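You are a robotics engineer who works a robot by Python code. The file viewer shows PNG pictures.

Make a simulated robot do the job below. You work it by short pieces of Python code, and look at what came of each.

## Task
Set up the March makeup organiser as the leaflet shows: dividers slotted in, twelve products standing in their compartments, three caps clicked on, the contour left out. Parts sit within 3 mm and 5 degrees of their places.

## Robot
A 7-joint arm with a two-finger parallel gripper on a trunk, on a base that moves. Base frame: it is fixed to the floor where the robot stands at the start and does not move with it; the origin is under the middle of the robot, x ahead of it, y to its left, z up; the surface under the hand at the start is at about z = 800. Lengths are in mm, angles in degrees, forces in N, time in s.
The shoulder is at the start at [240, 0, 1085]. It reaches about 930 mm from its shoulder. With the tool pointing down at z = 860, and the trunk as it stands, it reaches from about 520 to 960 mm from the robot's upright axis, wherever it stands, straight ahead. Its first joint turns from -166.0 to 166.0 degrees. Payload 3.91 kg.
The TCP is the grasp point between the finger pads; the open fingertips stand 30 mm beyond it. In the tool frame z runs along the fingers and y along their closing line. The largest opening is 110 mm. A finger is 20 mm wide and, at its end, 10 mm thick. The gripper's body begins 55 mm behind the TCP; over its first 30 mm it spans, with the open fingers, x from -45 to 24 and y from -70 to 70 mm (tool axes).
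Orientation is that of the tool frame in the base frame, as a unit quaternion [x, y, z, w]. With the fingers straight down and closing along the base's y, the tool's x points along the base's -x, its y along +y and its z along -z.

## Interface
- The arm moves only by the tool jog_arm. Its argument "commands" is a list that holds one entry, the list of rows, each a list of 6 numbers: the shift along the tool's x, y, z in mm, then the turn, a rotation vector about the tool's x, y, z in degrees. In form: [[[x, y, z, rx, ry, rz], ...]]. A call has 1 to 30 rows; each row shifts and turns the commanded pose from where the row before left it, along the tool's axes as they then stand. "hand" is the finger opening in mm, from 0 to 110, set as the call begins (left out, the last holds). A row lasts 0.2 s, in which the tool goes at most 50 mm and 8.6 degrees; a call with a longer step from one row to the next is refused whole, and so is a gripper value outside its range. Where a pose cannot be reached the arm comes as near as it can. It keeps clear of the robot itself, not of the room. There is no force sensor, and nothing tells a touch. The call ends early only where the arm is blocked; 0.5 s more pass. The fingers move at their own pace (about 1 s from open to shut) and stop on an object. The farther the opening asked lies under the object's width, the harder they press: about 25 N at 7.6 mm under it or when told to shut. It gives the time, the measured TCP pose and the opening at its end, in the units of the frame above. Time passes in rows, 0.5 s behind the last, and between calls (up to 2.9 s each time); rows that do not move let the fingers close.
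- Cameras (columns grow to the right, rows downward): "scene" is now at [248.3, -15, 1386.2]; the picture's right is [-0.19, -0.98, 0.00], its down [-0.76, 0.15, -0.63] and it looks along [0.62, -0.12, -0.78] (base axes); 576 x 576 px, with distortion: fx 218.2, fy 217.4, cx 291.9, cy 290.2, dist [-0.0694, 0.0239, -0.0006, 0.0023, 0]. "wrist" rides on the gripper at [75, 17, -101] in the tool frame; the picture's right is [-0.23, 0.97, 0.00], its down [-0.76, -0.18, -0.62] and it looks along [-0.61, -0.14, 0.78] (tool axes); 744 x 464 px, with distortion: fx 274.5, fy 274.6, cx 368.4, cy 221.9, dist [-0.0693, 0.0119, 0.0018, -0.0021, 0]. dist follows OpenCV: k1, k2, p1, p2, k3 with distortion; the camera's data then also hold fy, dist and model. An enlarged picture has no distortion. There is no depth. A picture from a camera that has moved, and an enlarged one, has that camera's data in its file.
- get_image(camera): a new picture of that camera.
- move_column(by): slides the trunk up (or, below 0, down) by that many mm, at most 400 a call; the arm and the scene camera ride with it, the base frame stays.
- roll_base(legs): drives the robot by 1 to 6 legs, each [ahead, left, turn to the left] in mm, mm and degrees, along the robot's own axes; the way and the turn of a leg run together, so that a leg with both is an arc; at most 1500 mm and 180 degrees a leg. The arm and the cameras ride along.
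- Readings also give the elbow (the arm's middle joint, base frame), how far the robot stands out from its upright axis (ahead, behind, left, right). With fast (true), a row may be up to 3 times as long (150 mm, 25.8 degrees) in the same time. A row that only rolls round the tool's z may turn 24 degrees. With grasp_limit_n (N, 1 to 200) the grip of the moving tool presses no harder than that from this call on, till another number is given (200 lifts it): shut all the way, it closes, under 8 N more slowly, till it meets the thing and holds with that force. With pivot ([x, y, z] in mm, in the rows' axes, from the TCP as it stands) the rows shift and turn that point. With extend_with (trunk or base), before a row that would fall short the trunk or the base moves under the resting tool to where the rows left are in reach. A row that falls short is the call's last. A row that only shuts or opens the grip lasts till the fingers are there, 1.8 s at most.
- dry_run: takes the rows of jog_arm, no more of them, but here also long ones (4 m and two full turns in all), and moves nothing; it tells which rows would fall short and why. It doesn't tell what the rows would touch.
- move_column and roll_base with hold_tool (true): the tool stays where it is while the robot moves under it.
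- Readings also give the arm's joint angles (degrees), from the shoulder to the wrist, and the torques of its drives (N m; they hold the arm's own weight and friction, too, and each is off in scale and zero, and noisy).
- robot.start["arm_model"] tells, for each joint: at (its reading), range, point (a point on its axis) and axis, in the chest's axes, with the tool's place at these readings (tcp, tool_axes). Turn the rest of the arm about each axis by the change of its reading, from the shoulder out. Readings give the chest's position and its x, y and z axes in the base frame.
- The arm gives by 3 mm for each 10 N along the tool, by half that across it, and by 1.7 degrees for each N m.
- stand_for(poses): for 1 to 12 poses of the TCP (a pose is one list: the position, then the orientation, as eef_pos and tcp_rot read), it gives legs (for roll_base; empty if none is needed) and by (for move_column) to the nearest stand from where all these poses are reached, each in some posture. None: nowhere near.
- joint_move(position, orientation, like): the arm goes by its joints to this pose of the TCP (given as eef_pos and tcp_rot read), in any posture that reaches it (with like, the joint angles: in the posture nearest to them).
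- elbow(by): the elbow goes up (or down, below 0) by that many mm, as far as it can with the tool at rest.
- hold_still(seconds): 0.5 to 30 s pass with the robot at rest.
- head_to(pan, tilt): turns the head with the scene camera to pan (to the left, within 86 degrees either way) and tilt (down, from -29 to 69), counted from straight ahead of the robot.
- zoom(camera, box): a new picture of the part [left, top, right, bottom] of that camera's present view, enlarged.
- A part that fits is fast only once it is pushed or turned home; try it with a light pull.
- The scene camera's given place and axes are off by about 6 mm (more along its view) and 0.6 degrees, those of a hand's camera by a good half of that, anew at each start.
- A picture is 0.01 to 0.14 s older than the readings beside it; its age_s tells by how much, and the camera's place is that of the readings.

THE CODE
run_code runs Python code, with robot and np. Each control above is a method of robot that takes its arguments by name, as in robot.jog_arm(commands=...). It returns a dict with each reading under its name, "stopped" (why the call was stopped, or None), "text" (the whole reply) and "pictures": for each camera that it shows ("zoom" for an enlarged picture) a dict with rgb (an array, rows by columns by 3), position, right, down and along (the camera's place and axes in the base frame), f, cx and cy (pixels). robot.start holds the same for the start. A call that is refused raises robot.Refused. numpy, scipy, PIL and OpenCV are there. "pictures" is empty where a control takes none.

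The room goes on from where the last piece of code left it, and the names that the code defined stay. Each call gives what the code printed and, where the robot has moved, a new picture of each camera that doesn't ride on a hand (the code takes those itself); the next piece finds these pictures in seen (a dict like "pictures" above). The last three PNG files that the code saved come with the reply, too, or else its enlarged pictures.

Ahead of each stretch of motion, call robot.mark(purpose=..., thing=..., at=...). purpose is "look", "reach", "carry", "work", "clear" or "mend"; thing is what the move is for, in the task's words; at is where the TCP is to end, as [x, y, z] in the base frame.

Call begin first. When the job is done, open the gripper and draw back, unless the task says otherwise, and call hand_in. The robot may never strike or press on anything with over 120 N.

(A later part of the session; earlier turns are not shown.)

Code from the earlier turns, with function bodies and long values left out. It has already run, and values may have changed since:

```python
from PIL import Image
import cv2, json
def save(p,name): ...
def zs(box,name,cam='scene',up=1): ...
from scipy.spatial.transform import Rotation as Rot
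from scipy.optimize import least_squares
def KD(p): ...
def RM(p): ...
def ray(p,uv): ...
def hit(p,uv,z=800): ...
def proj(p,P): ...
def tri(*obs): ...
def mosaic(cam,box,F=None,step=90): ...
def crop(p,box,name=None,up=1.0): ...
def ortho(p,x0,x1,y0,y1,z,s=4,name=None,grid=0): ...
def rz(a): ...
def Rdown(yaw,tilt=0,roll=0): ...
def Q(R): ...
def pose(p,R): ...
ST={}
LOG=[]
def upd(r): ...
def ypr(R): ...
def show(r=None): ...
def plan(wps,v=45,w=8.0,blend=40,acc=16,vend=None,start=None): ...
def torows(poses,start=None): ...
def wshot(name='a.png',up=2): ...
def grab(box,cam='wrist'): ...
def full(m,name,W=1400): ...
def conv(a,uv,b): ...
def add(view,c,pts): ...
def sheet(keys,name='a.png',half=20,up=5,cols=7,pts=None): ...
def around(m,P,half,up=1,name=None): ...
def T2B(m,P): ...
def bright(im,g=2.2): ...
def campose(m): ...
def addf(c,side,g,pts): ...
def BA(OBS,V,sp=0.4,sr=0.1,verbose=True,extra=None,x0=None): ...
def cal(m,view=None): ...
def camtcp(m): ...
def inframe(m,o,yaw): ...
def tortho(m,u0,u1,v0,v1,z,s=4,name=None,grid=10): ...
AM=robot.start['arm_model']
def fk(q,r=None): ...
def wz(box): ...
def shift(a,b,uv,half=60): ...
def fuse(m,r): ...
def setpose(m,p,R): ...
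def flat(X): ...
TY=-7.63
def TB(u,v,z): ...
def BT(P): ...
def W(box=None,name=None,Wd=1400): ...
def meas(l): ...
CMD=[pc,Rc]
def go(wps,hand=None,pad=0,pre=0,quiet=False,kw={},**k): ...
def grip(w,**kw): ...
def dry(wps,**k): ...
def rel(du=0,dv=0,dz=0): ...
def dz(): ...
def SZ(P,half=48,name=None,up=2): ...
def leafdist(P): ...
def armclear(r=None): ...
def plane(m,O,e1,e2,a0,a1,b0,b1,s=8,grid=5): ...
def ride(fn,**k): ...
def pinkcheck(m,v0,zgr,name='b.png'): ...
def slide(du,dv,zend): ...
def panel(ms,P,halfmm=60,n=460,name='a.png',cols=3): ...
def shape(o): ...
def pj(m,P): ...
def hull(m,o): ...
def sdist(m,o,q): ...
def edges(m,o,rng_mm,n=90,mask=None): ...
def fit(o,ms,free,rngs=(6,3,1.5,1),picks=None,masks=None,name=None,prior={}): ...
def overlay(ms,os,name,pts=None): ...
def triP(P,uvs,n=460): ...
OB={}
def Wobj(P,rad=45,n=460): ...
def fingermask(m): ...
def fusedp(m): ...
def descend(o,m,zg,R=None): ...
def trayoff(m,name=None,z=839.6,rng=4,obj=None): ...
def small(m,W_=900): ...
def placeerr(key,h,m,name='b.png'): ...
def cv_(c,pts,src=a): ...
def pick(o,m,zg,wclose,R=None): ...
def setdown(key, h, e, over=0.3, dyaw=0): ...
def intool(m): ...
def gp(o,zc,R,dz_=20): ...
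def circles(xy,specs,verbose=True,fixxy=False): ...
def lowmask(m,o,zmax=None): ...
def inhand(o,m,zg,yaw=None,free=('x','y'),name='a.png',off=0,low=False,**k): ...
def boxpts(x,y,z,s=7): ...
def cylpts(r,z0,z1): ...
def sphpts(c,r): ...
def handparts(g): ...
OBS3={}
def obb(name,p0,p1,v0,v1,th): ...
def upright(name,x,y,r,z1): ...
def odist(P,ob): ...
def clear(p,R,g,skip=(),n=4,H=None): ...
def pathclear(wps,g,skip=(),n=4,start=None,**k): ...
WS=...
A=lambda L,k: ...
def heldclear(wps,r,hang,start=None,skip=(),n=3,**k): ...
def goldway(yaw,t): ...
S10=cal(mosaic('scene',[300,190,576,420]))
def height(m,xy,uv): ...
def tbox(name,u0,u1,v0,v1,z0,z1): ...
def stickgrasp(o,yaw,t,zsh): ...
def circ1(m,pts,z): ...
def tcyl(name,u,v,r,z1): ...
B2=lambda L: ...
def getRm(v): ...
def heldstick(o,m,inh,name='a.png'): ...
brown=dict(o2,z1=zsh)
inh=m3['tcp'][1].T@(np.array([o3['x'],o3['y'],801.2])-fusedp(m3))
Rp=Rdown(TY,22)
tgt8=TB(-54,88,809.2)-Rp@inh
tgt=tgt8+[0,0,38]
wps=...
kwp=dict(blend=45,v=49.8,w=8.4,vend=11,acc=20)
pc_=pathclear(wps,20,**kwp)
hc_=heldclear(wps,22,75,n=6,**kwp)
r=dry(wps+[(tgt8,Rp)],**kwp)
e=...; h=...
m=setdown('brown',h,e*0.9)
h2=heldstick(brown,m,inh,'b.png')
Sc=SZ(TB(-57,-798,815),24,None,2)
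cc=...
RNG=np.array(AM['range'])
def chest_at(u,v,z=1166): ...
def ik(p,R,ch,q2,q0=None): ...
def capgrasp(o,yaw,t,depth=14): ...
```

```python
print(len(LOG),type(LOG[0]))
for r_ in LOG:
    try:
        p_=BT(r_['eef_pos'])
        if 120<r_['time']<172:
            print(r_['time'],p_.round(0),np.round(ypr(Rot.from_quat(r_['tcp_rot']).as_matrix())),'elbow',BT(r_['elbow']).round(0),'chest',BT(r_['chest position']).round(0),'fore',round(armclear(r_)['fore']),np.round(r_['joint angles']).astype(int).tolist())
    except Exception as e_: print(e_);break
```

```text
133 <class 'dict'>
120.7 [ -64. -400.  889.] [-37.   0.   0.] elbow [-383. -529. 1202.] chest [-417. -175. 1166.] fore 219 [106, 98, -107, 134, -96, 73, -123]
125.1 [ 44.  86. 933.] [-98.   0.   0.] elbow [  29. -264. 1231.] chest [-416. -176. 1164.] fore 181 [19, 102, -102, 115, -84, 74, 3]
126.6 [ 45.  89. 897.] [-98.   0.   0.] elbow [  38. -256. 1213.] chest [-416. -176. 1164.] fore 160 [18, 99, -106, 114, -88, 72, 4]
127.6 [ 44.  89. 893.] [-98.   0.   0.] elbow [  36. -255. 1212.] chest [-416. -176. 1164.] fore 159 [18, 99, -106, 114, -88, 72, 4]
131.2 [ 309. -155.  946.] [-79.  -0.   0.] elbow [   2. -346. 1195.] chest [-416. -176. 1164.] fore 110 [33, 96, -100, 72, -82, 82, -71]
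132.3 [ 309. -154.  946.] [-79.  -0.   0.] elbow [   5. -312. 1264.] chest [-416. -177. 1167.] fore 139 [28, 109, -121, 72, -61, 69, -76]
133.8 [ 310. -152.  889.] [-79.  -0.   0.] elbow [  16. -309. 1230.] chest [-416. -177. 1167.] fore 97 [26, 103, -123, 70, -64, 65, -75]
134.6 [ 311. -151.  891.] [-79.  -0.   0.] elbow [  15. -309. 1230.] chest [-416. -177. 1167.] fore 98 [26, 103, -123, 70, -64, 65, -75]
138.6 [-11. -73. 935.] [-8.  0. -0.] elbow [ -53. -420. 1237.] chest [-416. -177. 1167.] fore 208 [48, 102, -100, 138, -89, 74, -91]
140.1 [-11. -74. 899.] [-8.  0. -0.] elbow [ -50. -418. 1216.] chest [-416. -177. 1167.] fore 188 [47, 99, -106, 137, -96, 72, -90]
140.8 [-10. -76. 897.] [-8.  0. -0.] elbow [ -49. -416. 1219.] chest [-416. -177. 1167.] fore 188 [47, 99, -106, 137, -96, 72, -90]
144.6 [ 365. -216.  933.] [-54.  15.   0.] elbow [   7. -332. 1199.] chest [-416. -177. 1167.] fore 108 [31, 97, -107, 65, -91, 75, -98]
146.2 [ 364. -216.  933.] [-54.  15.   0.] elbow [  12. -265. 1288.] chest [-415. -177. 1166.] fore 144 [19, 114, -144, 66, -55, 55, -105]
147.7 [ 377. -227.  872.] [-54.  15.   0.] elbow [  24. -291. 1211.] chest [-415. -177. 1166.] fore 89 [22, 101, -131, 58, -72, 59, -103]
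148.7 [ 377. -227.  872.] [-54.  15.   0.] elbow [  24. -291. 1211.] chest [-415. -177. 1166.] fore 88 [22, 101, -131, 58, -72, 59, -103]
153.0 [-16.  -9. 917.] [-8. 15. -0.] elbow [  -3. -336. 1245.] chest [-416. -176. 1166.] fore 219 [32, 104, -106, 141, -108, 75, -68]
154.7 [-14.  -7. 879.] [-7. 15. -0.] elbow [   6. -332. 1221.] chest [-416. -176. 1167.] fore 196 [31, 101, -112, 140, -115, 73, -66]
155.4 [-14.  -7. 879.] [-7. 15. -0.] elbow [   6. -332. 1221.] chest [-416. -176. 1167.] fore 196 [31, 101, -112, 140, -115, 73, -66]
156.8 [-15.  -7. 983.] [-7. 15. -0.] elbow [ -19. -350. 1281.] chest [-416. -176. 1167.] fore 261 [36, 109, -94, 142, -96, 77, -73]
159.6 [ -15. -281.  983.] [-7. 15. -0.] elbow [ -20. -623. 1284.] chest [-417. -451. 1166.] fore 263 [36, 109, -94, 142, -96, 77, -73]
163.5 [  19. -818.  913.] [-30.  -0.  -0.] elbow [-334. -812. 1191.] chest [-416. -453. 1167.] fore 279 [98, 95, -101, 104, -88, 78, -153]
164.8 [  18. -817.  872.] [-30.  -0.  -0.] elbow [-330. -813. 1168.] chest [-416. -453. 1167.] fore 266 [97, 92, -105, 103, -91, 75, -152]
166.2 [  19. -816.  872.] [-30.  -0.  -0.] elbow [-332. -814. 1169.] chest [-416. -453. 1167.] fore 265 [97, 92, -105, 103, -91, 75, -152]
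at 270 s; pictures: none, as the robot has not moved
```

```python
def ik3(p,R,ch,q3):
    def res(q):
        P,Q,pts=fk(q,ch);return np.r_[P-p,Rot.from_matrix(Q@R.T).as_rotvec()*300,(q[2]-q3)*0.3]
    s=least_squares(res,[25,100,q3,65,-70,65,-100.],bounds=(RNG[:,0],RNG[:,1]));P,Q,pts=fk(s.x,ch)
    seg=lambda a,b:leafdist(np.linspace(a,b,30)).min()
    return '%3d(e%.0f z%d j4 %d j7 %d)'%(seg(pts[4],pts[5]),np.linalg.norm(P-p),pts[3][2],s.x[3],s.x[6])
for bu,bv in((-555,-178),(-520,-178),(-555,-80),(-520,-80),(-530,20)):
  for nm,opts in(('pcap',((0,0),(-45,12))),('rcap',((0,10),(-30,12),(-45,15),(-55,25)))):
    for yr,t in opts:
        G_,R_=capgrasp(OB[nm],TY+yr,t)
        print(bu,bv,nm,yr,t,clear(G_,R_,36,(),1)[0][0],[ik3(G_,R_,chest_at(bu,bv),q3) for q3 in(-105,-128)])
```

```text
-555 -178 pcap 0 0 82.4 [' 32(e0 z1138 j4 68 j7 -135)', ' 68(e0 z1210 j4 68 j7 -139)']
-555 -178 pcap -45 12 92.0 [' 25(e0 z1136 j4 75 j7 -79)', ' 72(e0 z1220 j4 75 j7 -79)']
-555 -178 rcap 0 10 36.7 [' 32(e0 z1134 j4 58 j7 -147)', ' 67(e0 z1192 j4 58 j7 -150)']
-555 -178 rcap -30 12 28.2 [' 32(e0 z1133 j4 58 j7 -114)', ' 67(e0 z1191 j4 58 j7 -115)']
-555 -178 rcap -45 15 18.7 [' 30(e0 z1131 j4 58 j7 -96)', ' 65(e0 z1189 j4 58 j7 -96)']
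-555 -178 rcap -55 25 19.8 [' 19(e0 z1123 j4 60 j7 -79)', ' 55(e0 z1185 j4 60 j7 -76)']
-520 -178 pcap 0 0 82.4 [' 37(e0 z1141 j4 78 j7 -129)', ' 79(e0 z1229 j4 78 j7 -133)']
-520 -178 pcap -45 12 92.0 [' 27(e0 z1137 j4 84 j7 -73)', ' 78(e0 z1236 j4 84 j7 -72)']
-520 -178 rcap 0 10 36.7 [' 37(e0 z1138 j4 70 j7 -141)', ' 81(e0 z1214 j4 70 j7 -143)']
-520 -178 rcap -30 12 28.2 [' 37(e0 z1137 j4 70 j7 -107)', ' 81(e0 z1213 j4 70 j7 -107)']
-520 -178 rcap -45 15 18.7 [' 36(e0 z1135 j4 70 j7 -90)', ' 80(e0 z1211 j4 70 j7 -89)']
-520 -178 rcap -55 25 19.8 [' 24(e0 z1125 j4 72 j7 -73)', ' 70(e0 z1205 j4 72 j7 -69)']
-555 -80 pcap 0 0 82.4 [' 28(e0 z1139 j4 71 j7 -142)', ' 71(e0 z1216 j4 71 j7 -146)']
-555 -80 pcap -45 12 92.0 [' 34(e0 z1137 j4 80 j7 -86)', ' 81(e0 z1228 j4 80 j7 -85)']
-555 -80 rcap 0 10 36.7 [' 28(e0 z1133 j4 55 j7 -158)', ' 61(e0 z1188 j4 55 j7 -161)']
-555 -80 rcap -30 12 28.2 [' 28(e0 z1132 j4 57 j7 -123)', ' 61(e0 z1190 j4 57 j7 -124)']
-555 -80 rcap -45 15 18.7 [' 26(e0 z1131 j4 58 j7 -105)', ' 61(e0 z1189 j4 58 j7 -105)']
-555 -80 rcap -55 25 19.8 [' 15(e0 z1124 j4 62 j7 -86)', ' 53(e0 z1189 j4 62 j7 -83)']
-520 -80 pcap 0 0 82.4 [' 31(e0 z1141 j4 81 j7 -137)', ' 78(e0 z1234 j4 81 j7 -141)']
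-520 -80 pcap -45 12 92.0 [' 26(e0 z1137 j4 89 j7 -81)', ' 83(e0 z1243 j4 89 j7 -79)']
-520 -80 rcap 0 10 36.7 [' 32(e0 z1137 j4 68 j7 -151)', ' 73(e0 z1210 j4 68 j7 -154)']
-520 -80 rcap -30 12 28.2 [' 32(e0 z1137 j4 69 j7 -117)', ' 74(e0 z1211 j4 69 j7 -117)']
-520 -80 rcap -45 15 18.7 [' 30(e0 z1135 j4 70 j7 -99)', ' 74(e0 z1211 j4 70 j7 -98)']
-520 -80 rcap -55 25 19.8 [' 18(e0 z1126 j4 74 j7 -81)', ' 64(e0 z1208 j4 74 j7 -76)']
-530 20 pcap 0 0 82.4 [' 35(e0 z1140 j4 76 j7 -149)', ' 80(e0 z1226 j4 76 j7 -153)']
-530 20 pcap -45 12 92.0 [' 49(e0 z1137 j4 86 j7 -92)', ' 92(e0 z1239 j4 86 j7 -91)']
-530 20 rcap 0 10 36.7 [' 27(e0 z1133 j4 57 j7 -167)', ' 60(e0 z1190 j4 57 j7 -170)']
-530 20 rcap -30 12 28.2 [' 26(e0 z1133 j4 60 j7 -131)', ' 61(e0 z1194 j4 60 j7 -133)']
-530 20 rcap -45 15 18.7 [' 25(e0 z1132 j4 61 j7 -112)', ' 61(e0 z1195 j4 61 j7 -112)']
-530 20 rcap -55 25 19.8 [' 15(e0 z1125 j4 67 j7 -92)', ' 59(e0 z1198 j4 67 j7 -88)']
at 270 s; pictures: none, as the robot has not moved
```

```python
robot.mark(purpose='clear',thing='brown SPICE stick',at=[float(x) for x in CMD[0]+[0,0,70]])
grip(26)
Wr=W([230,60,490,222],'b.png',1000);Wbr=Wr
tcyl('t_brown',-53.7,87.7,13,872)
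go([(CMD[0]+[0,0,75],None),(TB(20,45,1000),Rdown(TY-45,0))],blend=35)
Wtop=W([130,0,610,300],'c.png',1400)
pcap=OB['pcap'];Gp,Rpk=capgrasp(pcap,TY-50,0)
robot.mark(purpose='reach',thing='pink cap',at=[float(x) for x in Gp])
keep=[CMD[0].copy(),CMD[1].copy()]
ride(robot.roll_base,legs=[[22,322,0.5]],hold_tool=True)
print(BT([*ST['r']['robot x, y, heading'][:2],0]),BT(ST['p']),ST['p']-keep[0],armclear())
for yr in(-30,-40,-50,-60,-70,-90):
    R_=Rdown(TY+yr);print(yr,clear(TB(-10,44,848+11+30),R_,32,('t_blush',),3))
```

```text
grip 25.7 t 271.2 uvz [-62.71  87.73 880.2 ] d [ 1.83 -0.65 -0.05] None
11 rows; err(tray axes) [ 2.33 -1.57  1.5 ] uvz [  22.33   43.43 1001.5 ]
t 273.8 p [ 696.6  339.8 1001.5] ypr [-52.46   0.05   0.41] grip 25.7 stop None 
  q [-38.1, 91.5, -85.3, 49.3, -92.1, 94.3, -48.0] elbow [596.1, -10.5, 1179.1] base [65.4, -185.9, -8.2] chest [203.2, -205.6, 1167.0] 
  tq [-0.73, 25.88, 6.38, -0.13, -0.25, -0.19, 0.12]
t 280.9 p [ 698.3  341.7 1001.1] ypr [-52.72   0.31   0.15] grip 25.7 stop None 
  q [17.0, 87.3, -82.7, 122.3, -88.5, 97.8, -29.8] elbow [708.7, -15.9, 1157.1] base [129.5, 133.0, -7.5] chest [268.2, 114.7, 1170.1] 
  tq [-0.87, 16.45, 8.25, -0.87, -0.28, -0.17, 0.17]
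[-512.29 -236.84    0.  ] [  23.76   45.53 1001.1 ] [3.8  0.03 1.1 ] {'upper': np.float64(130.08457889683163), 'elbow': np.float64(130.08457889683163), 'fore': np.float64(139.0666685691117), 'hand': np.float64(233.39470859793693)}
-30 [(0.6, 'finger', 't_masc'), (3.2, 'finger', 't_base'), (10.3, 'finger', 't_basecap')]
-40 [(2.5, 'finger', 't_masc'), (4.5, 'finger', 't_base'), (5.6, 'finger', 't_blue')]
-50 [(1.3, 'finger', 't_blue'), (6.3, 'finger', 't_red'), (7.4, 'finger', 't_base')]
-60 [(-0.3, 'finger', 't_blue'), (5.0, 'finger', 't_red'), (12.0, 'finger', 't_sun')]
-70 [(-0.9, 'finger', 't_blue'), (4.5, 'finger', 't_red'), (12.1, 'finger', 't_sun')]
-90 [(1.0, 'finger', 't_blue'), (6.3, 'finger', 't_red'), (18.2, 'finger', 't_tray')]
at 281 s; pictures: scene, b.png, c.png
```

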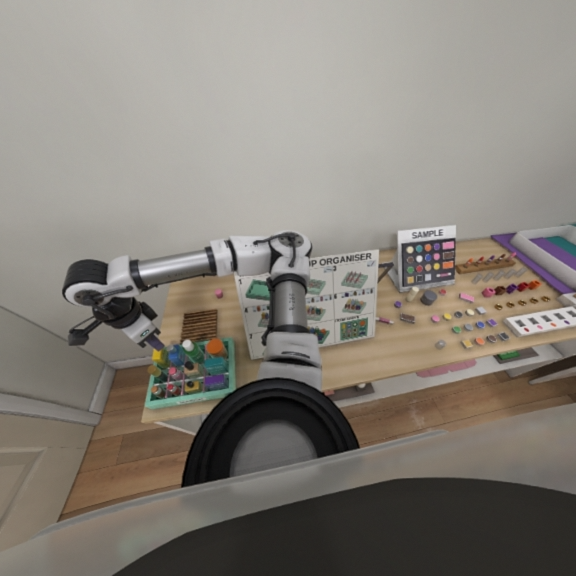

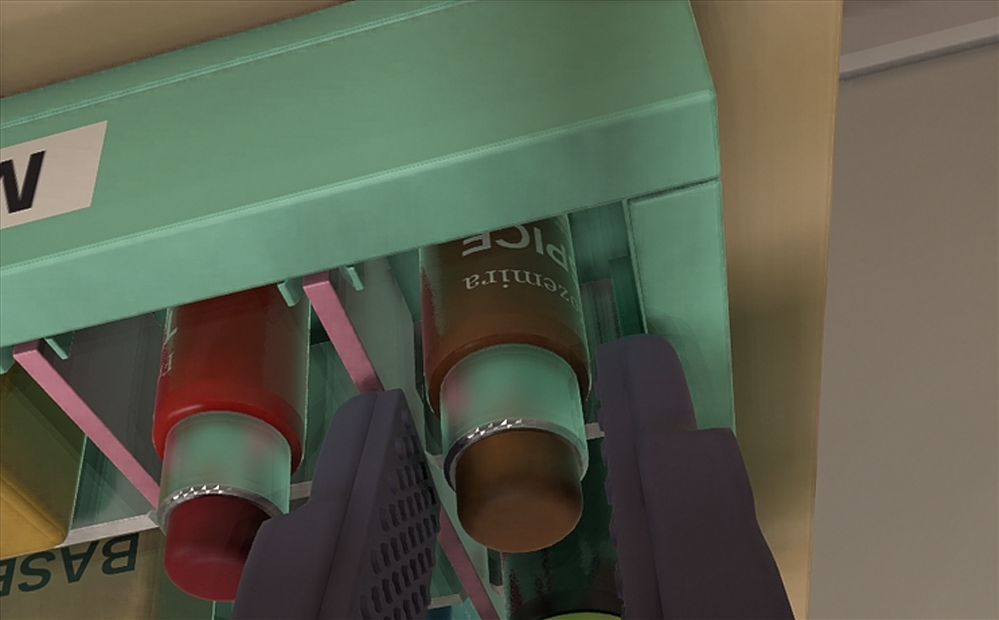

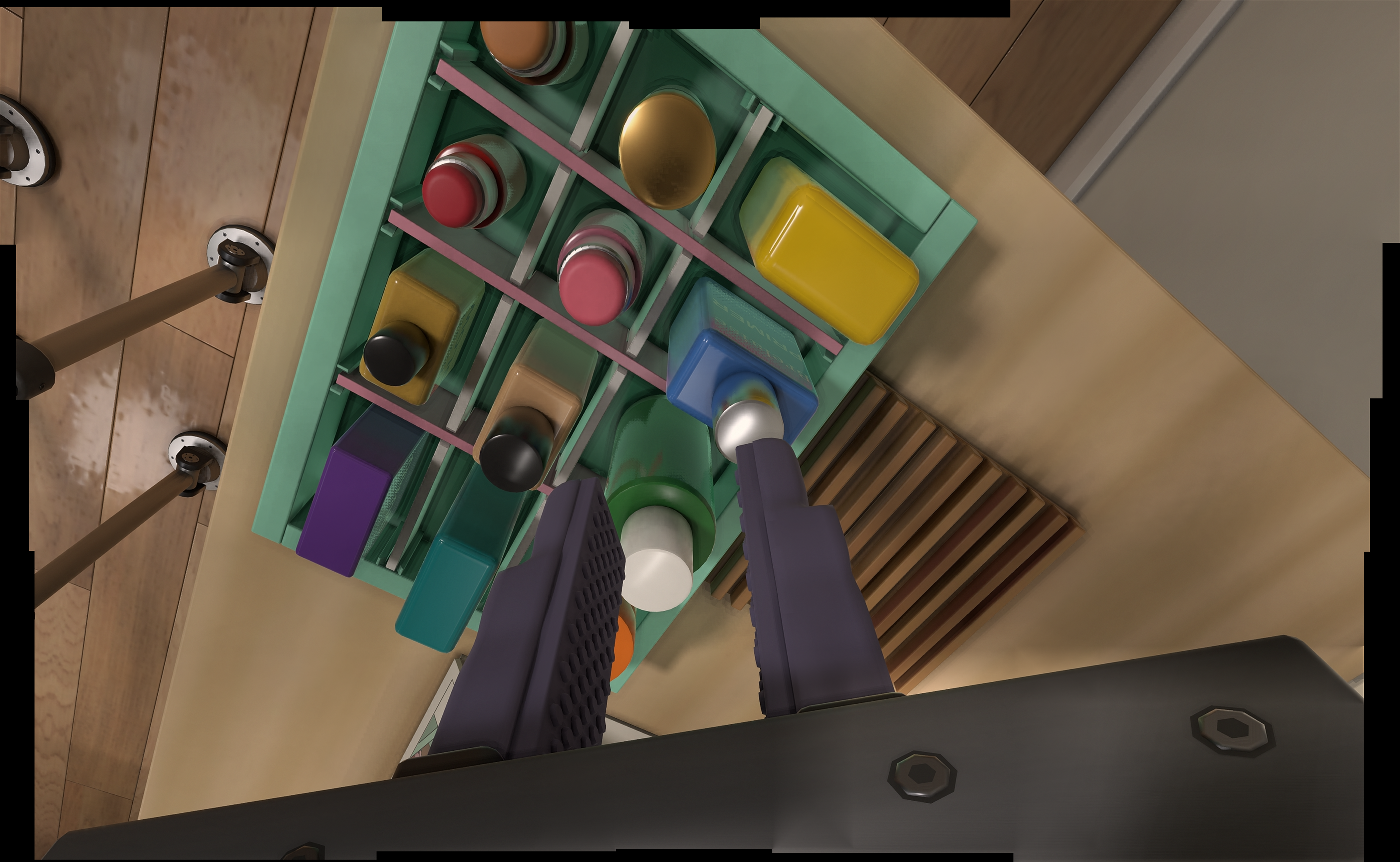

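```python
tbox('t_blue',22.5,65.5,31,57,809,882);tcyl('t_bluecap',44,44,11,905)
CYL={'masc':(-10,88,11.1,901),'red':(-53.9,44.4,10.7,872),'brown':(-53.7,87.7,12,875),'blush':(-10,44,13.5,874),'basecap':(-9,-8,9.5,893),'goldcap':(-54,-8,7.7,870),'bluecap':(44,44,9.5,905),'green':(44,-8,20,887),'gcap':(44,-8,11.8,915)}
def trayclear(p,R,g,skip=(),n=3):
    H=handparts(g);P=np.vstack([H['finger'],H['body'],H['aux']])@R.T+p;T=(P-TB(0,0,0))@rz(TY);out=[]
    for k_,(u_,v_,r_,z_) in CYL.items():
        if k_ in skip:continue
        a_=np.hypot(T[:,0]-u_,T[:,1]-v_)-r_;b_=T[:,2]-z_;out.append((round(float((np.hypot(np.maximum(a_,0),np.maximum(b_,0))+np.minimum(np.maximum(a_,b_),0)).min()),1),k_))
    for k_ in('t_tray','t_gold','t_purple','t_teal','t_base','t_blue','t_sun'):out.append((round(float(odist(P,OBS3[k_])),1),k_))
    return sorted(out)[:n]
for yr in(-30,-40,-45,-50,-60,-70,-90):
    print(yr,trayclear(TB(-10,44,848+11+30),Rdown(TY+yr),32,('blush',)))
Sp=SZ([pcap['x'],pcap['y'],815],16,None,1)
pc2=fit(pcap,[Sp],['x','y'],rngs=(4,2,1),name='a.png')
Wn=W([130,0,610,300]);print(trayoff(Wn,'b.png'),trayoff(Wtop))
Gp,Rpk=capgrasp(pcap,TY-45,0)
wps=[(TB(200,-20,990),Rpk),(Gp+[0,0,95],Rpk)]
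print(pathclear(wps,42));r=dry(wps+[(Gp,Rpk)])
```

```text
-30 [(1.7, 'masc'), (3.2, 't_base'), (11.0, 'basecap')]
-40 [(4.5, 't_base'), (6.3, 'masc'), (7.3, 't_blue')]
-45 [(5.6, 't_base'), (5.8, 't_blue'), (9.0, 'masc')]
-50 [(5.0, 't_blue'), (7.4, 't_base'), (8.7, 'red')]
-60 [(3.7, 't_blue'), (5.4, 'red'), (12.0, 't_sun')]
-70 [(3.2, 't_blue'), (3.9, 'red'), (10.9, 'bluecap')]
-90 [(5.0, 't_blue'), (5.7, 'red'), (12.4, 'bluecap')]
{'x': 954.2, 'y': 193.6, 'z0': 801.5, 'z1': 826.3, 'r': 13.5} med 0.13
(np.float64(-0.35000000000001297), np.float64(0.499999999999984)) (np.float64(0.8499999999999828), np.float64(-0.15000000000001368))
[(50.7, 'finger', 't_green'), (63.7, 'finger', 't_bluecap'), (74.6, 'body', 'leaflet'), (79.1, 'finger', 't_basecap')]
12 1 every row is in reach
at 281 s; pictures: scene, a.png, b.png
```

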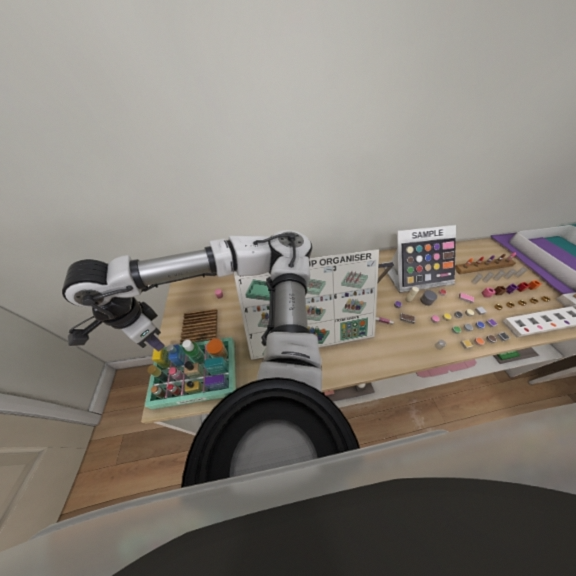

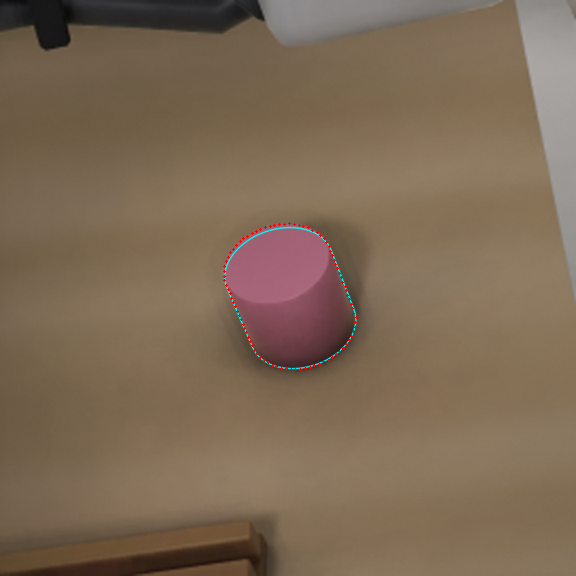

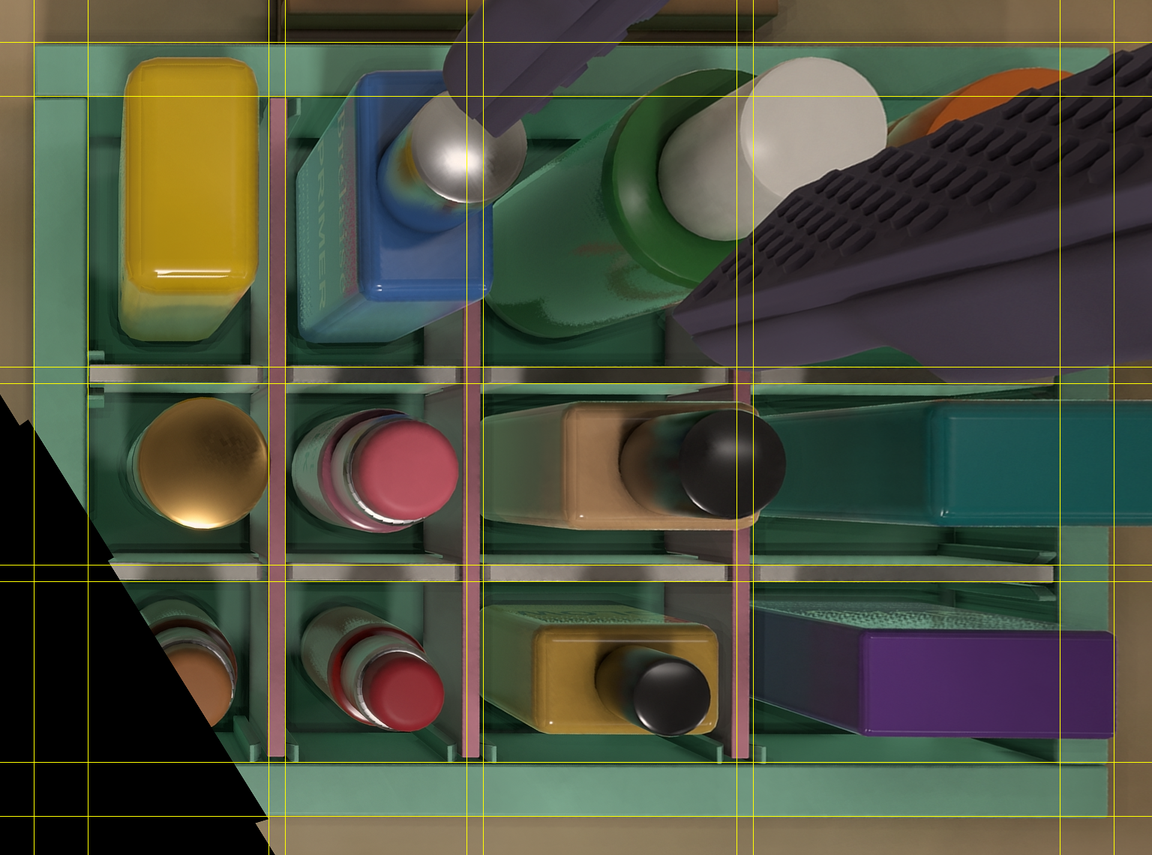

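```python
for z_ in(0,45,95,130):
    print(z_,[ik3(Gp+[0,0,z_],Rpk,ST['r'],q3) for q3 in(-83,-100,-115,-128)])
print([ik3(TB(200,-20,990),Rpk,ST['r'],q3) for q3 in(-83,-100,-115,-128)])
```

```text
0 ['  0(e0 z1048 j4 76 j7 -82)', ' 29(e0 z1120 j4 76 j7 -79)', ' 66(e0 z1182 j4 76 j7 -79)', ' 83(e0 z1227 j4 76 j7 -83)']
45 [' 15(e0 z1078 j4 79 j7 -80)', ' 68(e0 z1154 j4 79 j7 -78)', ' 99(e0 z1218 j4 79 j7 -80)', '114(e0 z1262 j4 79 j7 -84)']
95 [' 58(e0 z1115 j4 80 j7 -79)', '112(e0 z1194 j4 80 j7 -78)', '138(e0 z1256 j4 80 j7 -81)', '151(e0 z1298 j4 80 j7 -86)']
130 [' 89(e0 z1143 j4 80 j7 -78)', '143(e0 z1221 j4 80 j7 -79)', '166(e0 z1282 j4 80 j7 -82)', '178(e0 z1321 j4 80 j7 -88)']
['106(e0 z1149 j4 99 j7 -60)', '162(e0 z1261 j4 99 j7 -62)', '187(e0 z1338 j4 99 j7 -68)', '192(e0 z1356 j4 99 j7 -71)']
at 281 s; pictures: none, as the robot has not moved
```

```python
robot.mark(purpose='reach',thing='pink cap',at=[float(x) for x in Gp])
upd(robot.elbow(by=190));show();print(ST['p']-CMD[0])
go([(TB(200,-20,985),Rpk),(Gp+[0,0,70],Rpk)],hand=42,vend=10)
print(armclear(),BT(ST['r']['elbow']))
Wg=Wobj([pcap['x'],pcap['y'],815],34)
o2=fit(pcap,[Wg],['x','y','r','z1'],masks=[fingermask(Wg)],name='a.png',prior={'z1':3})
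W(None,'b.png');
```

```text
t 282.4 p [ 698.   341.8 1004.1] ypr [-52.72   0.31   0.15] grip 25.7 stop None 
  q [15.5, 121.4, -102.1, 122.2, -67.7, 64.8, -36.8] elbow [667.1, 11.5, 1350.9] base [129.5, 133.1, -7.5] chest [268.5, 115.3, 1169.9] 
  tq [-0.33, 14.78, 6.79, -3.56, -0.21, 0.03, 0.06]
[0.02 0.36 2.9 ]
11 rows; err(tray axes) [-0.74  0.55 -0.2 ] uvz [297.49 -66.71 912.1 ]
t 285.5 p [954.7 194.1 912.1] ypr [-52.46  -0.     0.  ] grip 41.2 stop None 
  q [21.8, 96.8, -106.2, 80.2, -80.2, 75.3, -78.9] elbow [696.1, -44.1, 1203.1] base [129.5, 133.1, -7.5] chest [268.8, 115.0, 1169.9] 
  tq [-1.43, 22.64, 8.19, -2.3, -0.33, -0.24, 0.12]
{'upper': np.float64(170.8550906599654), 'elbow': np.float64(117.60513343405381), 'fore': np.float64(105.18377641049076), 'hand': np.float64(164.5139425081767)} [  72.8  -337.14 1203.1 ]
{'x': 955.9, 'y': 193.9, 'z0': 801.5, 'z1': 827.5, 'r': 13.4} med 0.04
at 286 s; pictures: scene, a.png, b.png
```

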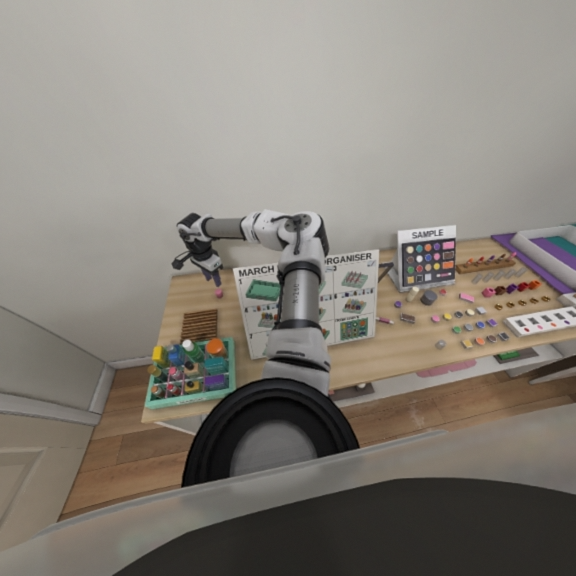

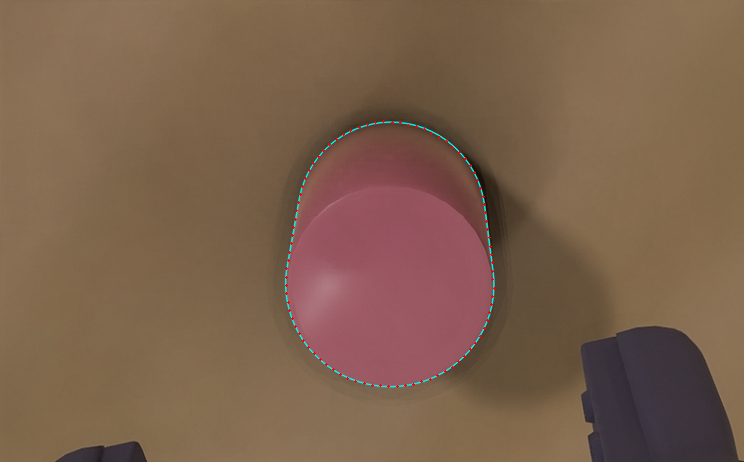

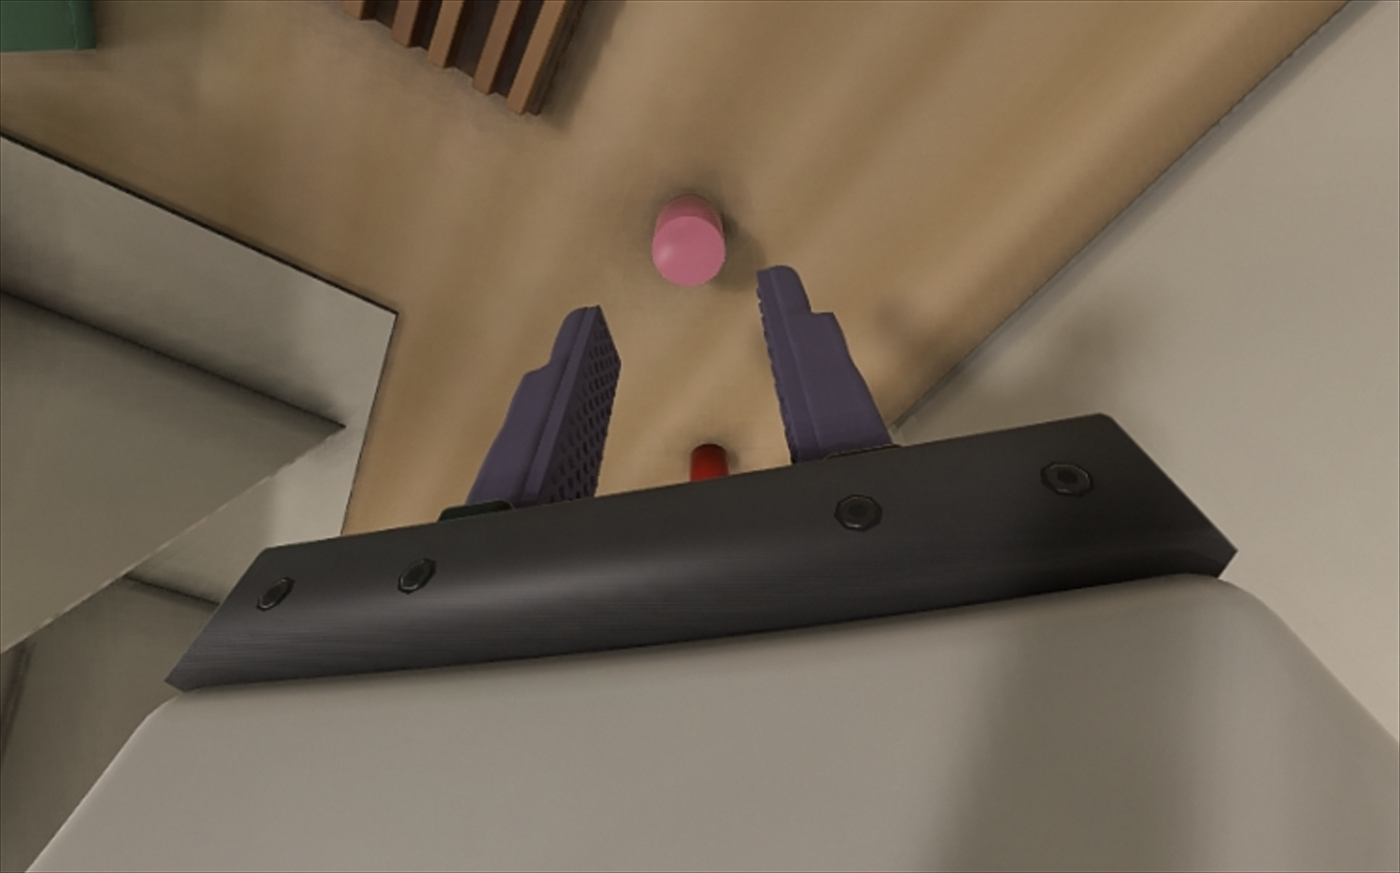

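```python
upd(robot.elbow(by=80));print(armclear(),ST['r']['joint angles'],ST['p']-CMD[0])
Wg=Wobj([pcap['x'],pcap['y'],815],34)
o2=fit(o2,[Wg],['x','y'],masks=[fingermask(Wg)])
descend(o2,Wg,840.5,Rpk);print(armclear())
m2=Wobj([o2['x'],o2['y'],818],34)
o3=fit(o2,[m2],['x','y'],masks=[fingermask(m2)],rngs=(3,1.5,1),name='a.png')
d=(np.array([o3['x'],o3['y'],0])-fusedp(m2))*[1,1,0];print('left',d,ypr(m2['tcp'][1]),fusedp(m2))
```

```text
{'upper': np.float64(246.26335501991883), 'elbow': np.float64(181.41606776843193), 'fore': np.float64(134.32146600361762), 'hand': np.float64(164.67474437768198)} [13.4, 112.3, -129.3, 80.2, -56.5, 59.1, -85.8] [-0.86  2.44  0.3 ]
{'x': 955.3, 'y': 194.3, 'z0': 801.5, 'z1': 827.5, 'r': 13.4} med 0.04
6 rows; err(tray axes) [ 0.06  1.93 -0.61] uvz [299.09 -66.6  839.9 ]
t 288.0 p [956.3 194.  839.9] ypr [-52.57  -0.05  -0.15] grip 41.2 stop None 
  q [14.0, 102.0, -126.9, 76.7, -66.7, 58.5, -83.1] elbow [711.5, -3.8, 1220.9] base [129.5, 133.1, -7.5] chest [268.6, 114.9, 1167.9] 
  tq [-0.55, 23.69, 6.44, -3.23, -0.34, -0.25, 0.17]
{'upper': np.float64(183.25977378717062), 'elbow': np.float64(111.75596494282354), 'fore': np.float64(81.42706754233284), 'hand': np.float64(166.42230825093367)}
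{'x': 955.4, 'y': 194.3, 'z0': 801.5, 'z1': 827.5, 'r': 13.4} med 0.06
left [-1.33  0.69 -0.  ] [-52.51   0.06  -0.12] [956.72 193.57 840.  ]
at 288 s; pictures: scene, a.png
```

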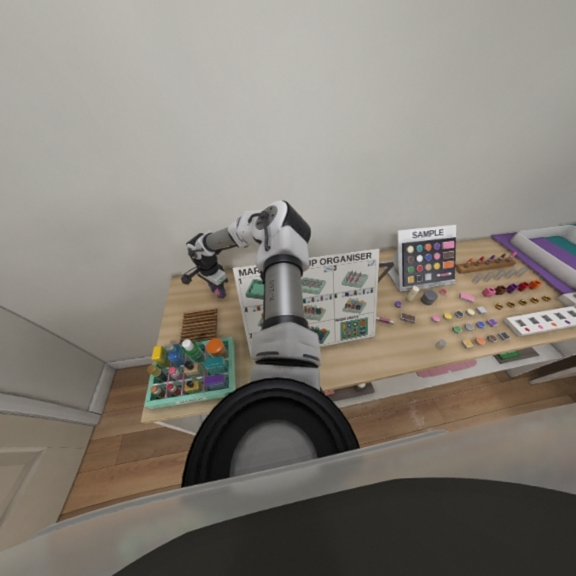

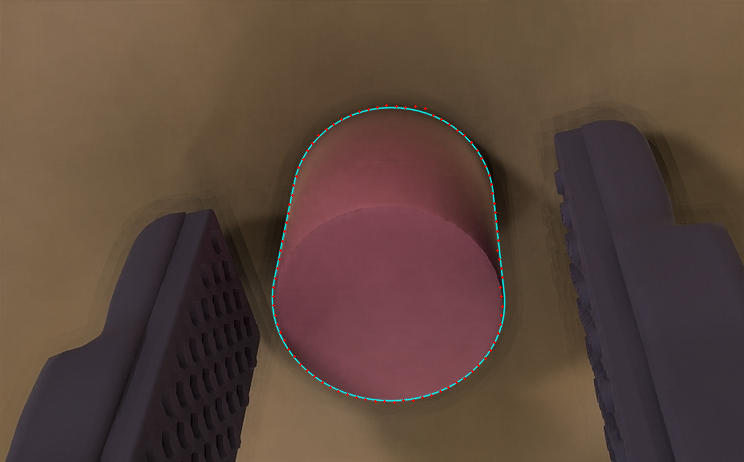

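```python
go([(CMD[0]+d,None)],hand=18,pad=4,quiet=True);print('grip',ST['r']['gripper_width'],armclear()['fore'])
m3=Wobj([o2['x'],o2['y'],818],34);zg=fusedp(m3)[2]
o3=fit(o3,[m3],['x','y'],masks=[fingermask(m3)],rngs=(2,1),name='c.png')
inh=m3['tcp'][1].T@(np.array([o3['x'],o3['y'],801.2])-fusedp(m3));print(zg,inh);cap=dict(o3,z0=801.2)
assert 23<ST['r']['gripper_width']<28
tgt=TB(-10,44,880)-Rpk@inh
wps=[(CMD[0]+[0,0,135],None),(TB(190,-10,1000),None),(tgt+[0,0,72],None),(tgt,None)]
print(pathclear(wps,27,blend=45),heldclear(wps,14,39,blend=45));r=dry(wps,blend=45)
robot.mark(purpose='carry',thing='pink cap',at=[float(x) for x in tgt-[0,0,17]])
go(wps,blend=45,vend=8)
Wc=Wobj(TB(-10,44,872),30);full(Wc,'a.png',1488);Wd_=W([200,0,560,260]);print(trayoff(Wd_,'b.png'),armclear())
```

```text
grip 26.1 81.158266051972
{'x': 955.8, 'y': 193.5, 'z0': 801.5, 'z1': 827.5, 'r': 13.4} med 0.15
840.6036692443839 [ 0.23  0.01 39.4 ]
[(8.8, 'finger', 't_masc'), (9.9, 'finger', 't_blue'), (18.3, 'finger', 't_basecap'), (18.8, 'finger', 't_red')] [(11.4, 't_blush'), (18.5, 't_blue'), (19.7, 't_masc')]
15 1 every row is in reach
16 rows; err(tray axes) [0.85 0.74 1.  ] uvz [ -9.    44.58 920.4 ]
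t 293.2 p [665.7 345.1 920.4] ypr [-52.57  -0.     0.  ] grip 26.1 stop None 
  q [13.3, 104.8, -105.1, 126.6, -86.6, 69.2, -24.4] elbow [708.4, 5.7, 1251.3] base [129.5, 133.1, -7.5] chest [268.9, 116.2, 1168.4] 
  tq [-0.4, 16.44, 7.17, -1.06, -0.35, -0.25, 0.11]
(np.float64(0.34999999999998455), np.float64(0.499999999999984)) {'upper': np.float64(211.0588030393298), 'elbow': np.float64(178.98842619774686), 'fore': np.float64(177.6974562832793), 'hand': np.float64(229.8171331080616)}
at 293 s; pictures: scene, c.png, a.png, b.png
```

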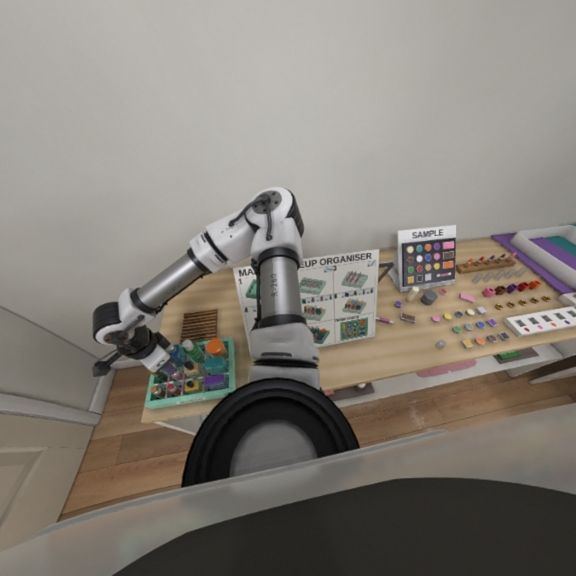

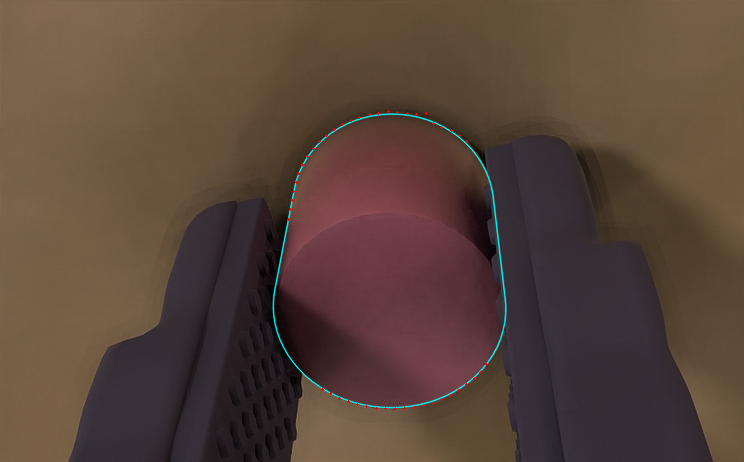

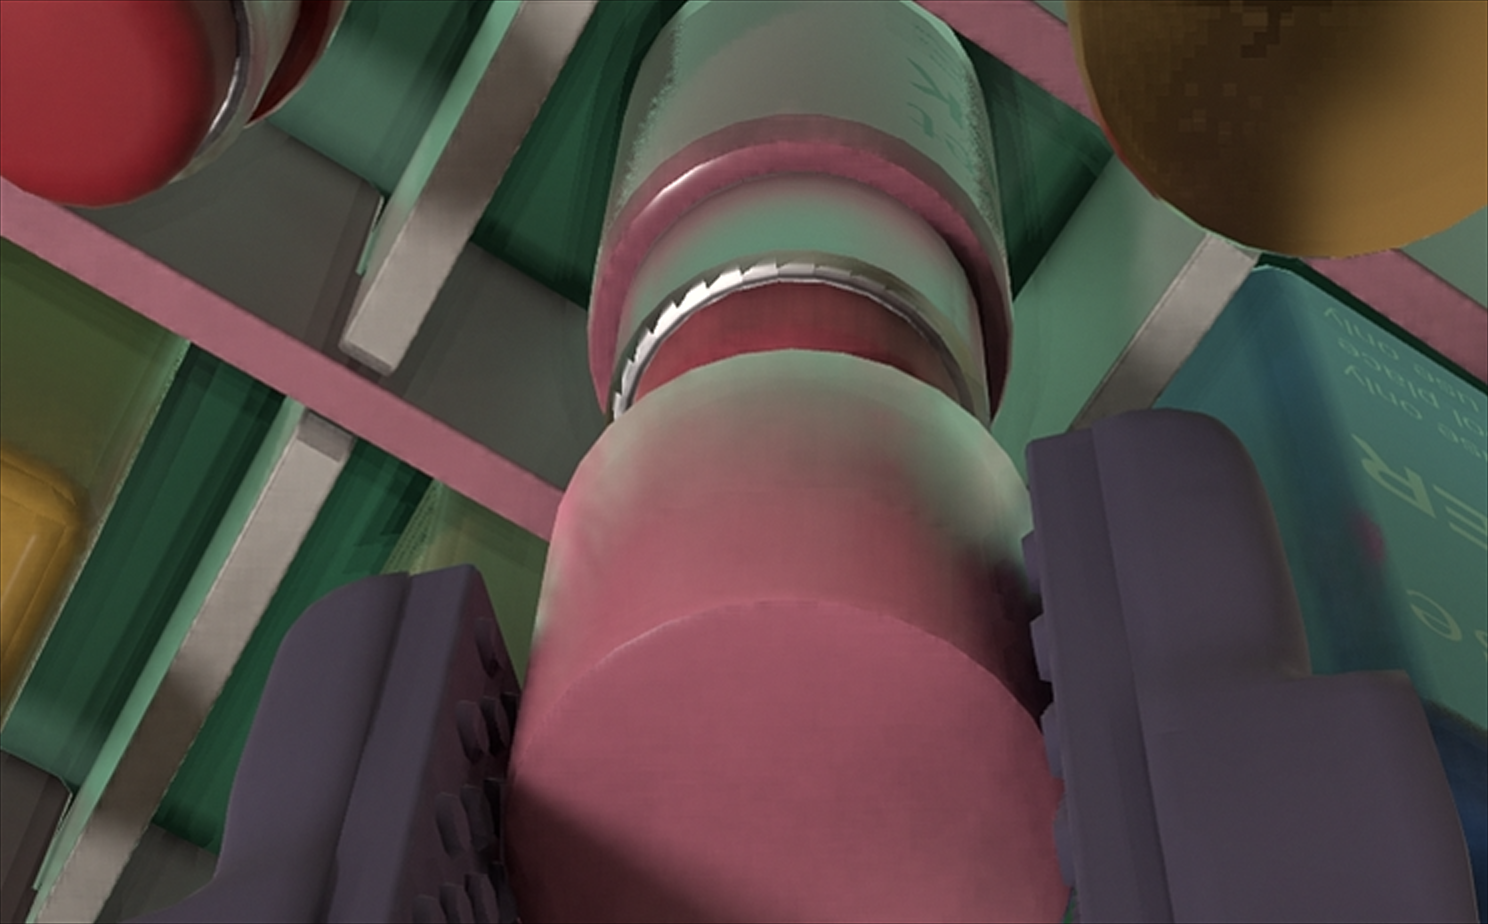

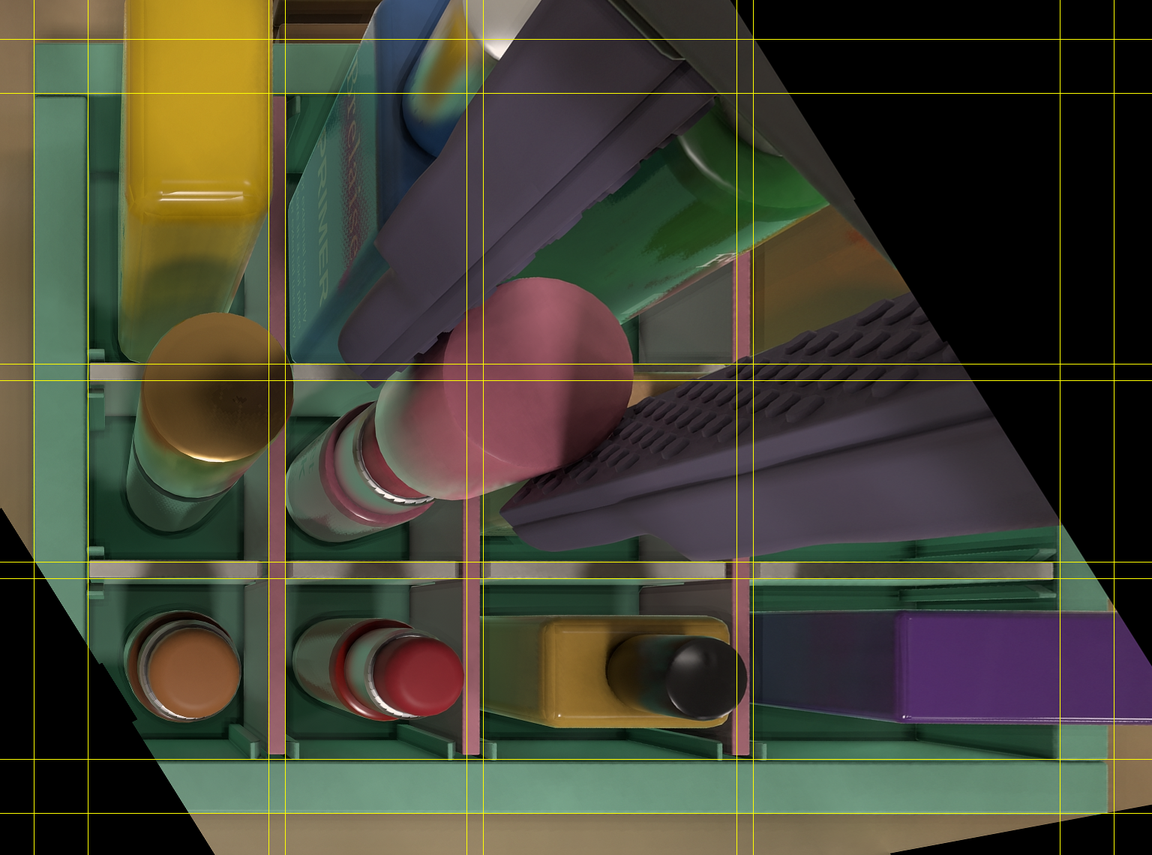

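```python
k=0.5
print('junction',circ1(Wc,A([(622,320),(650,250),(700,203),(750,178),(800,170),(860,180),(920,215),(965,275)],k),848))
print('collar top',circ1(Wc,A([(612,400),(630,340),(670,293),(720,263),(790,250),(860,262),(920,295),(965,350),(985,410)],k),861))
zb=(fusedp(Wc)+Wc['tcp'][1]@inh);print('rigid',zb)
print('cap bottom',circ1(Wc,A([(575,470),(615,420),(680,375),(740,355),(800,349),(870,360),(940,392),(990,430),(1025,490)],k),zb[2]))
print('cap top',circ1(Wc,A([(520,760),(570,685),(660,628),(760,600),(860,606),(960,655),(1030,725)],k),zb[2]+26.3))
def arcfit(m,x,y,z,r,half=65,rng=(1.2,0.6),freer=False,draw=None,mask=None,n=41):
    lab=cv2.GaussianBlur(cv2.cvtColor(m['rgb'].astype(np.float32)/255,cv2.COLOR_RGB2Lab),(0,0),1.0)
    for rg in rng:
        a0=np.arctan2(m['position'][1]-y,m['position'][0]-x);an=a0+np.radians(np.linspace(-half,half,n));ts=np.arange(-rg,rg+.001,0.04);P=[]
        for a_ in an:
            g=np.array([pj(m,np.c_[x+(r+ts)*np.cos(a_+da),y+(r+ts)*np.sin(a_+da),z+0*ts]) for da in(-0.02,0,0.02)],np.float32)
            if g.min()<0 or (g[...,0]>=lab.shape[1]).any() or (g[...,1]>=lab.shape[0]).any() or (mask and not mask(g[1,len(ts)//2])):continue
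            pr=cv2.remap(lab,g[...,0],g[...,1],cv2.INTER_LINEAR).mean(0);gr=np.linalg.norm(pr[4:]-pr[:-4],axis=1);i=np.argmax(gr*(1-0.3*(ts[2:-2]/rg)**2));P.append([x+(r+ts[i+2])*np.cos(a_),y+(r+ts[i+2])*np.sin(a_)])
        P=np.array(P);s=least_squares(lambda q:np.r_[np.hypot(*(P-q[:2]).T)-q[2],(q[2]-r)*(0.01 if freer else 30)],[x,y,r],loss='cauchy',f_scale=0.1);x,y,r=s.x
    if draw is not None:
        t_=np.linspace(0,2*np.pi,90);cv2.polylines(draw,[(pj(m,np.c_[x+r*np.cos(t_),y+r*np.sin(t_),z+0*t_])*16).astype(np.int32)],True,(0,255,255),1,cv2.LINE_AA,4)
        for q in pj(m,np.c_[P,z+0*P[:,0]]):cv2.circle(draw,tuple(np.round(q).astype(int).tolist()),1,(255,0,0),-1)
    return np.array([x,y,r]),round(float(np.median(np.abs(s.fun))),2)
im=Wc['rgb'].copy();b_=TB(-10,44,0)
j=circ1(Wc,A([(622,320),(650,250),(700,203),(750,178),(800,170),(860,180),(920,215),(965,275)],k),848)[0]
print(arcfit(Wc,j[0],j[1],848,j[2],draw=im,freer=True,rng=(0.6,0.4)),arcfit(Wc,zb[0],zb[1],zb[2],13.4,draw=im,freer=True))
Image.fromarray(im).resize((1488,924),Image.LANCZOS).save('a.png')
print(BT([*j[:2],0]),BT(zb))
```

```text
junction (array([665.82, 345.52,  11.34]), np.float64(0.12))
collar top (array([665.67, 345.56,  11.17]), np.float64(0.12))
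rigid [666.03 345.44 881.13]
cap bottom (array([666.01, 345.64,  13.41]), np.float64(0.15))
cap top (array([666.07, 345.23,  13.01]), np.float64(0.16))
(array([665.63, 345.55,  11.36]), 0.01) (array([665.97, 345.67,  13.39]), 0.01)
[-8.94 45.01  0.  ] [ -8.72  44.96 881.13]
at 293 s; pictures: a.png
```

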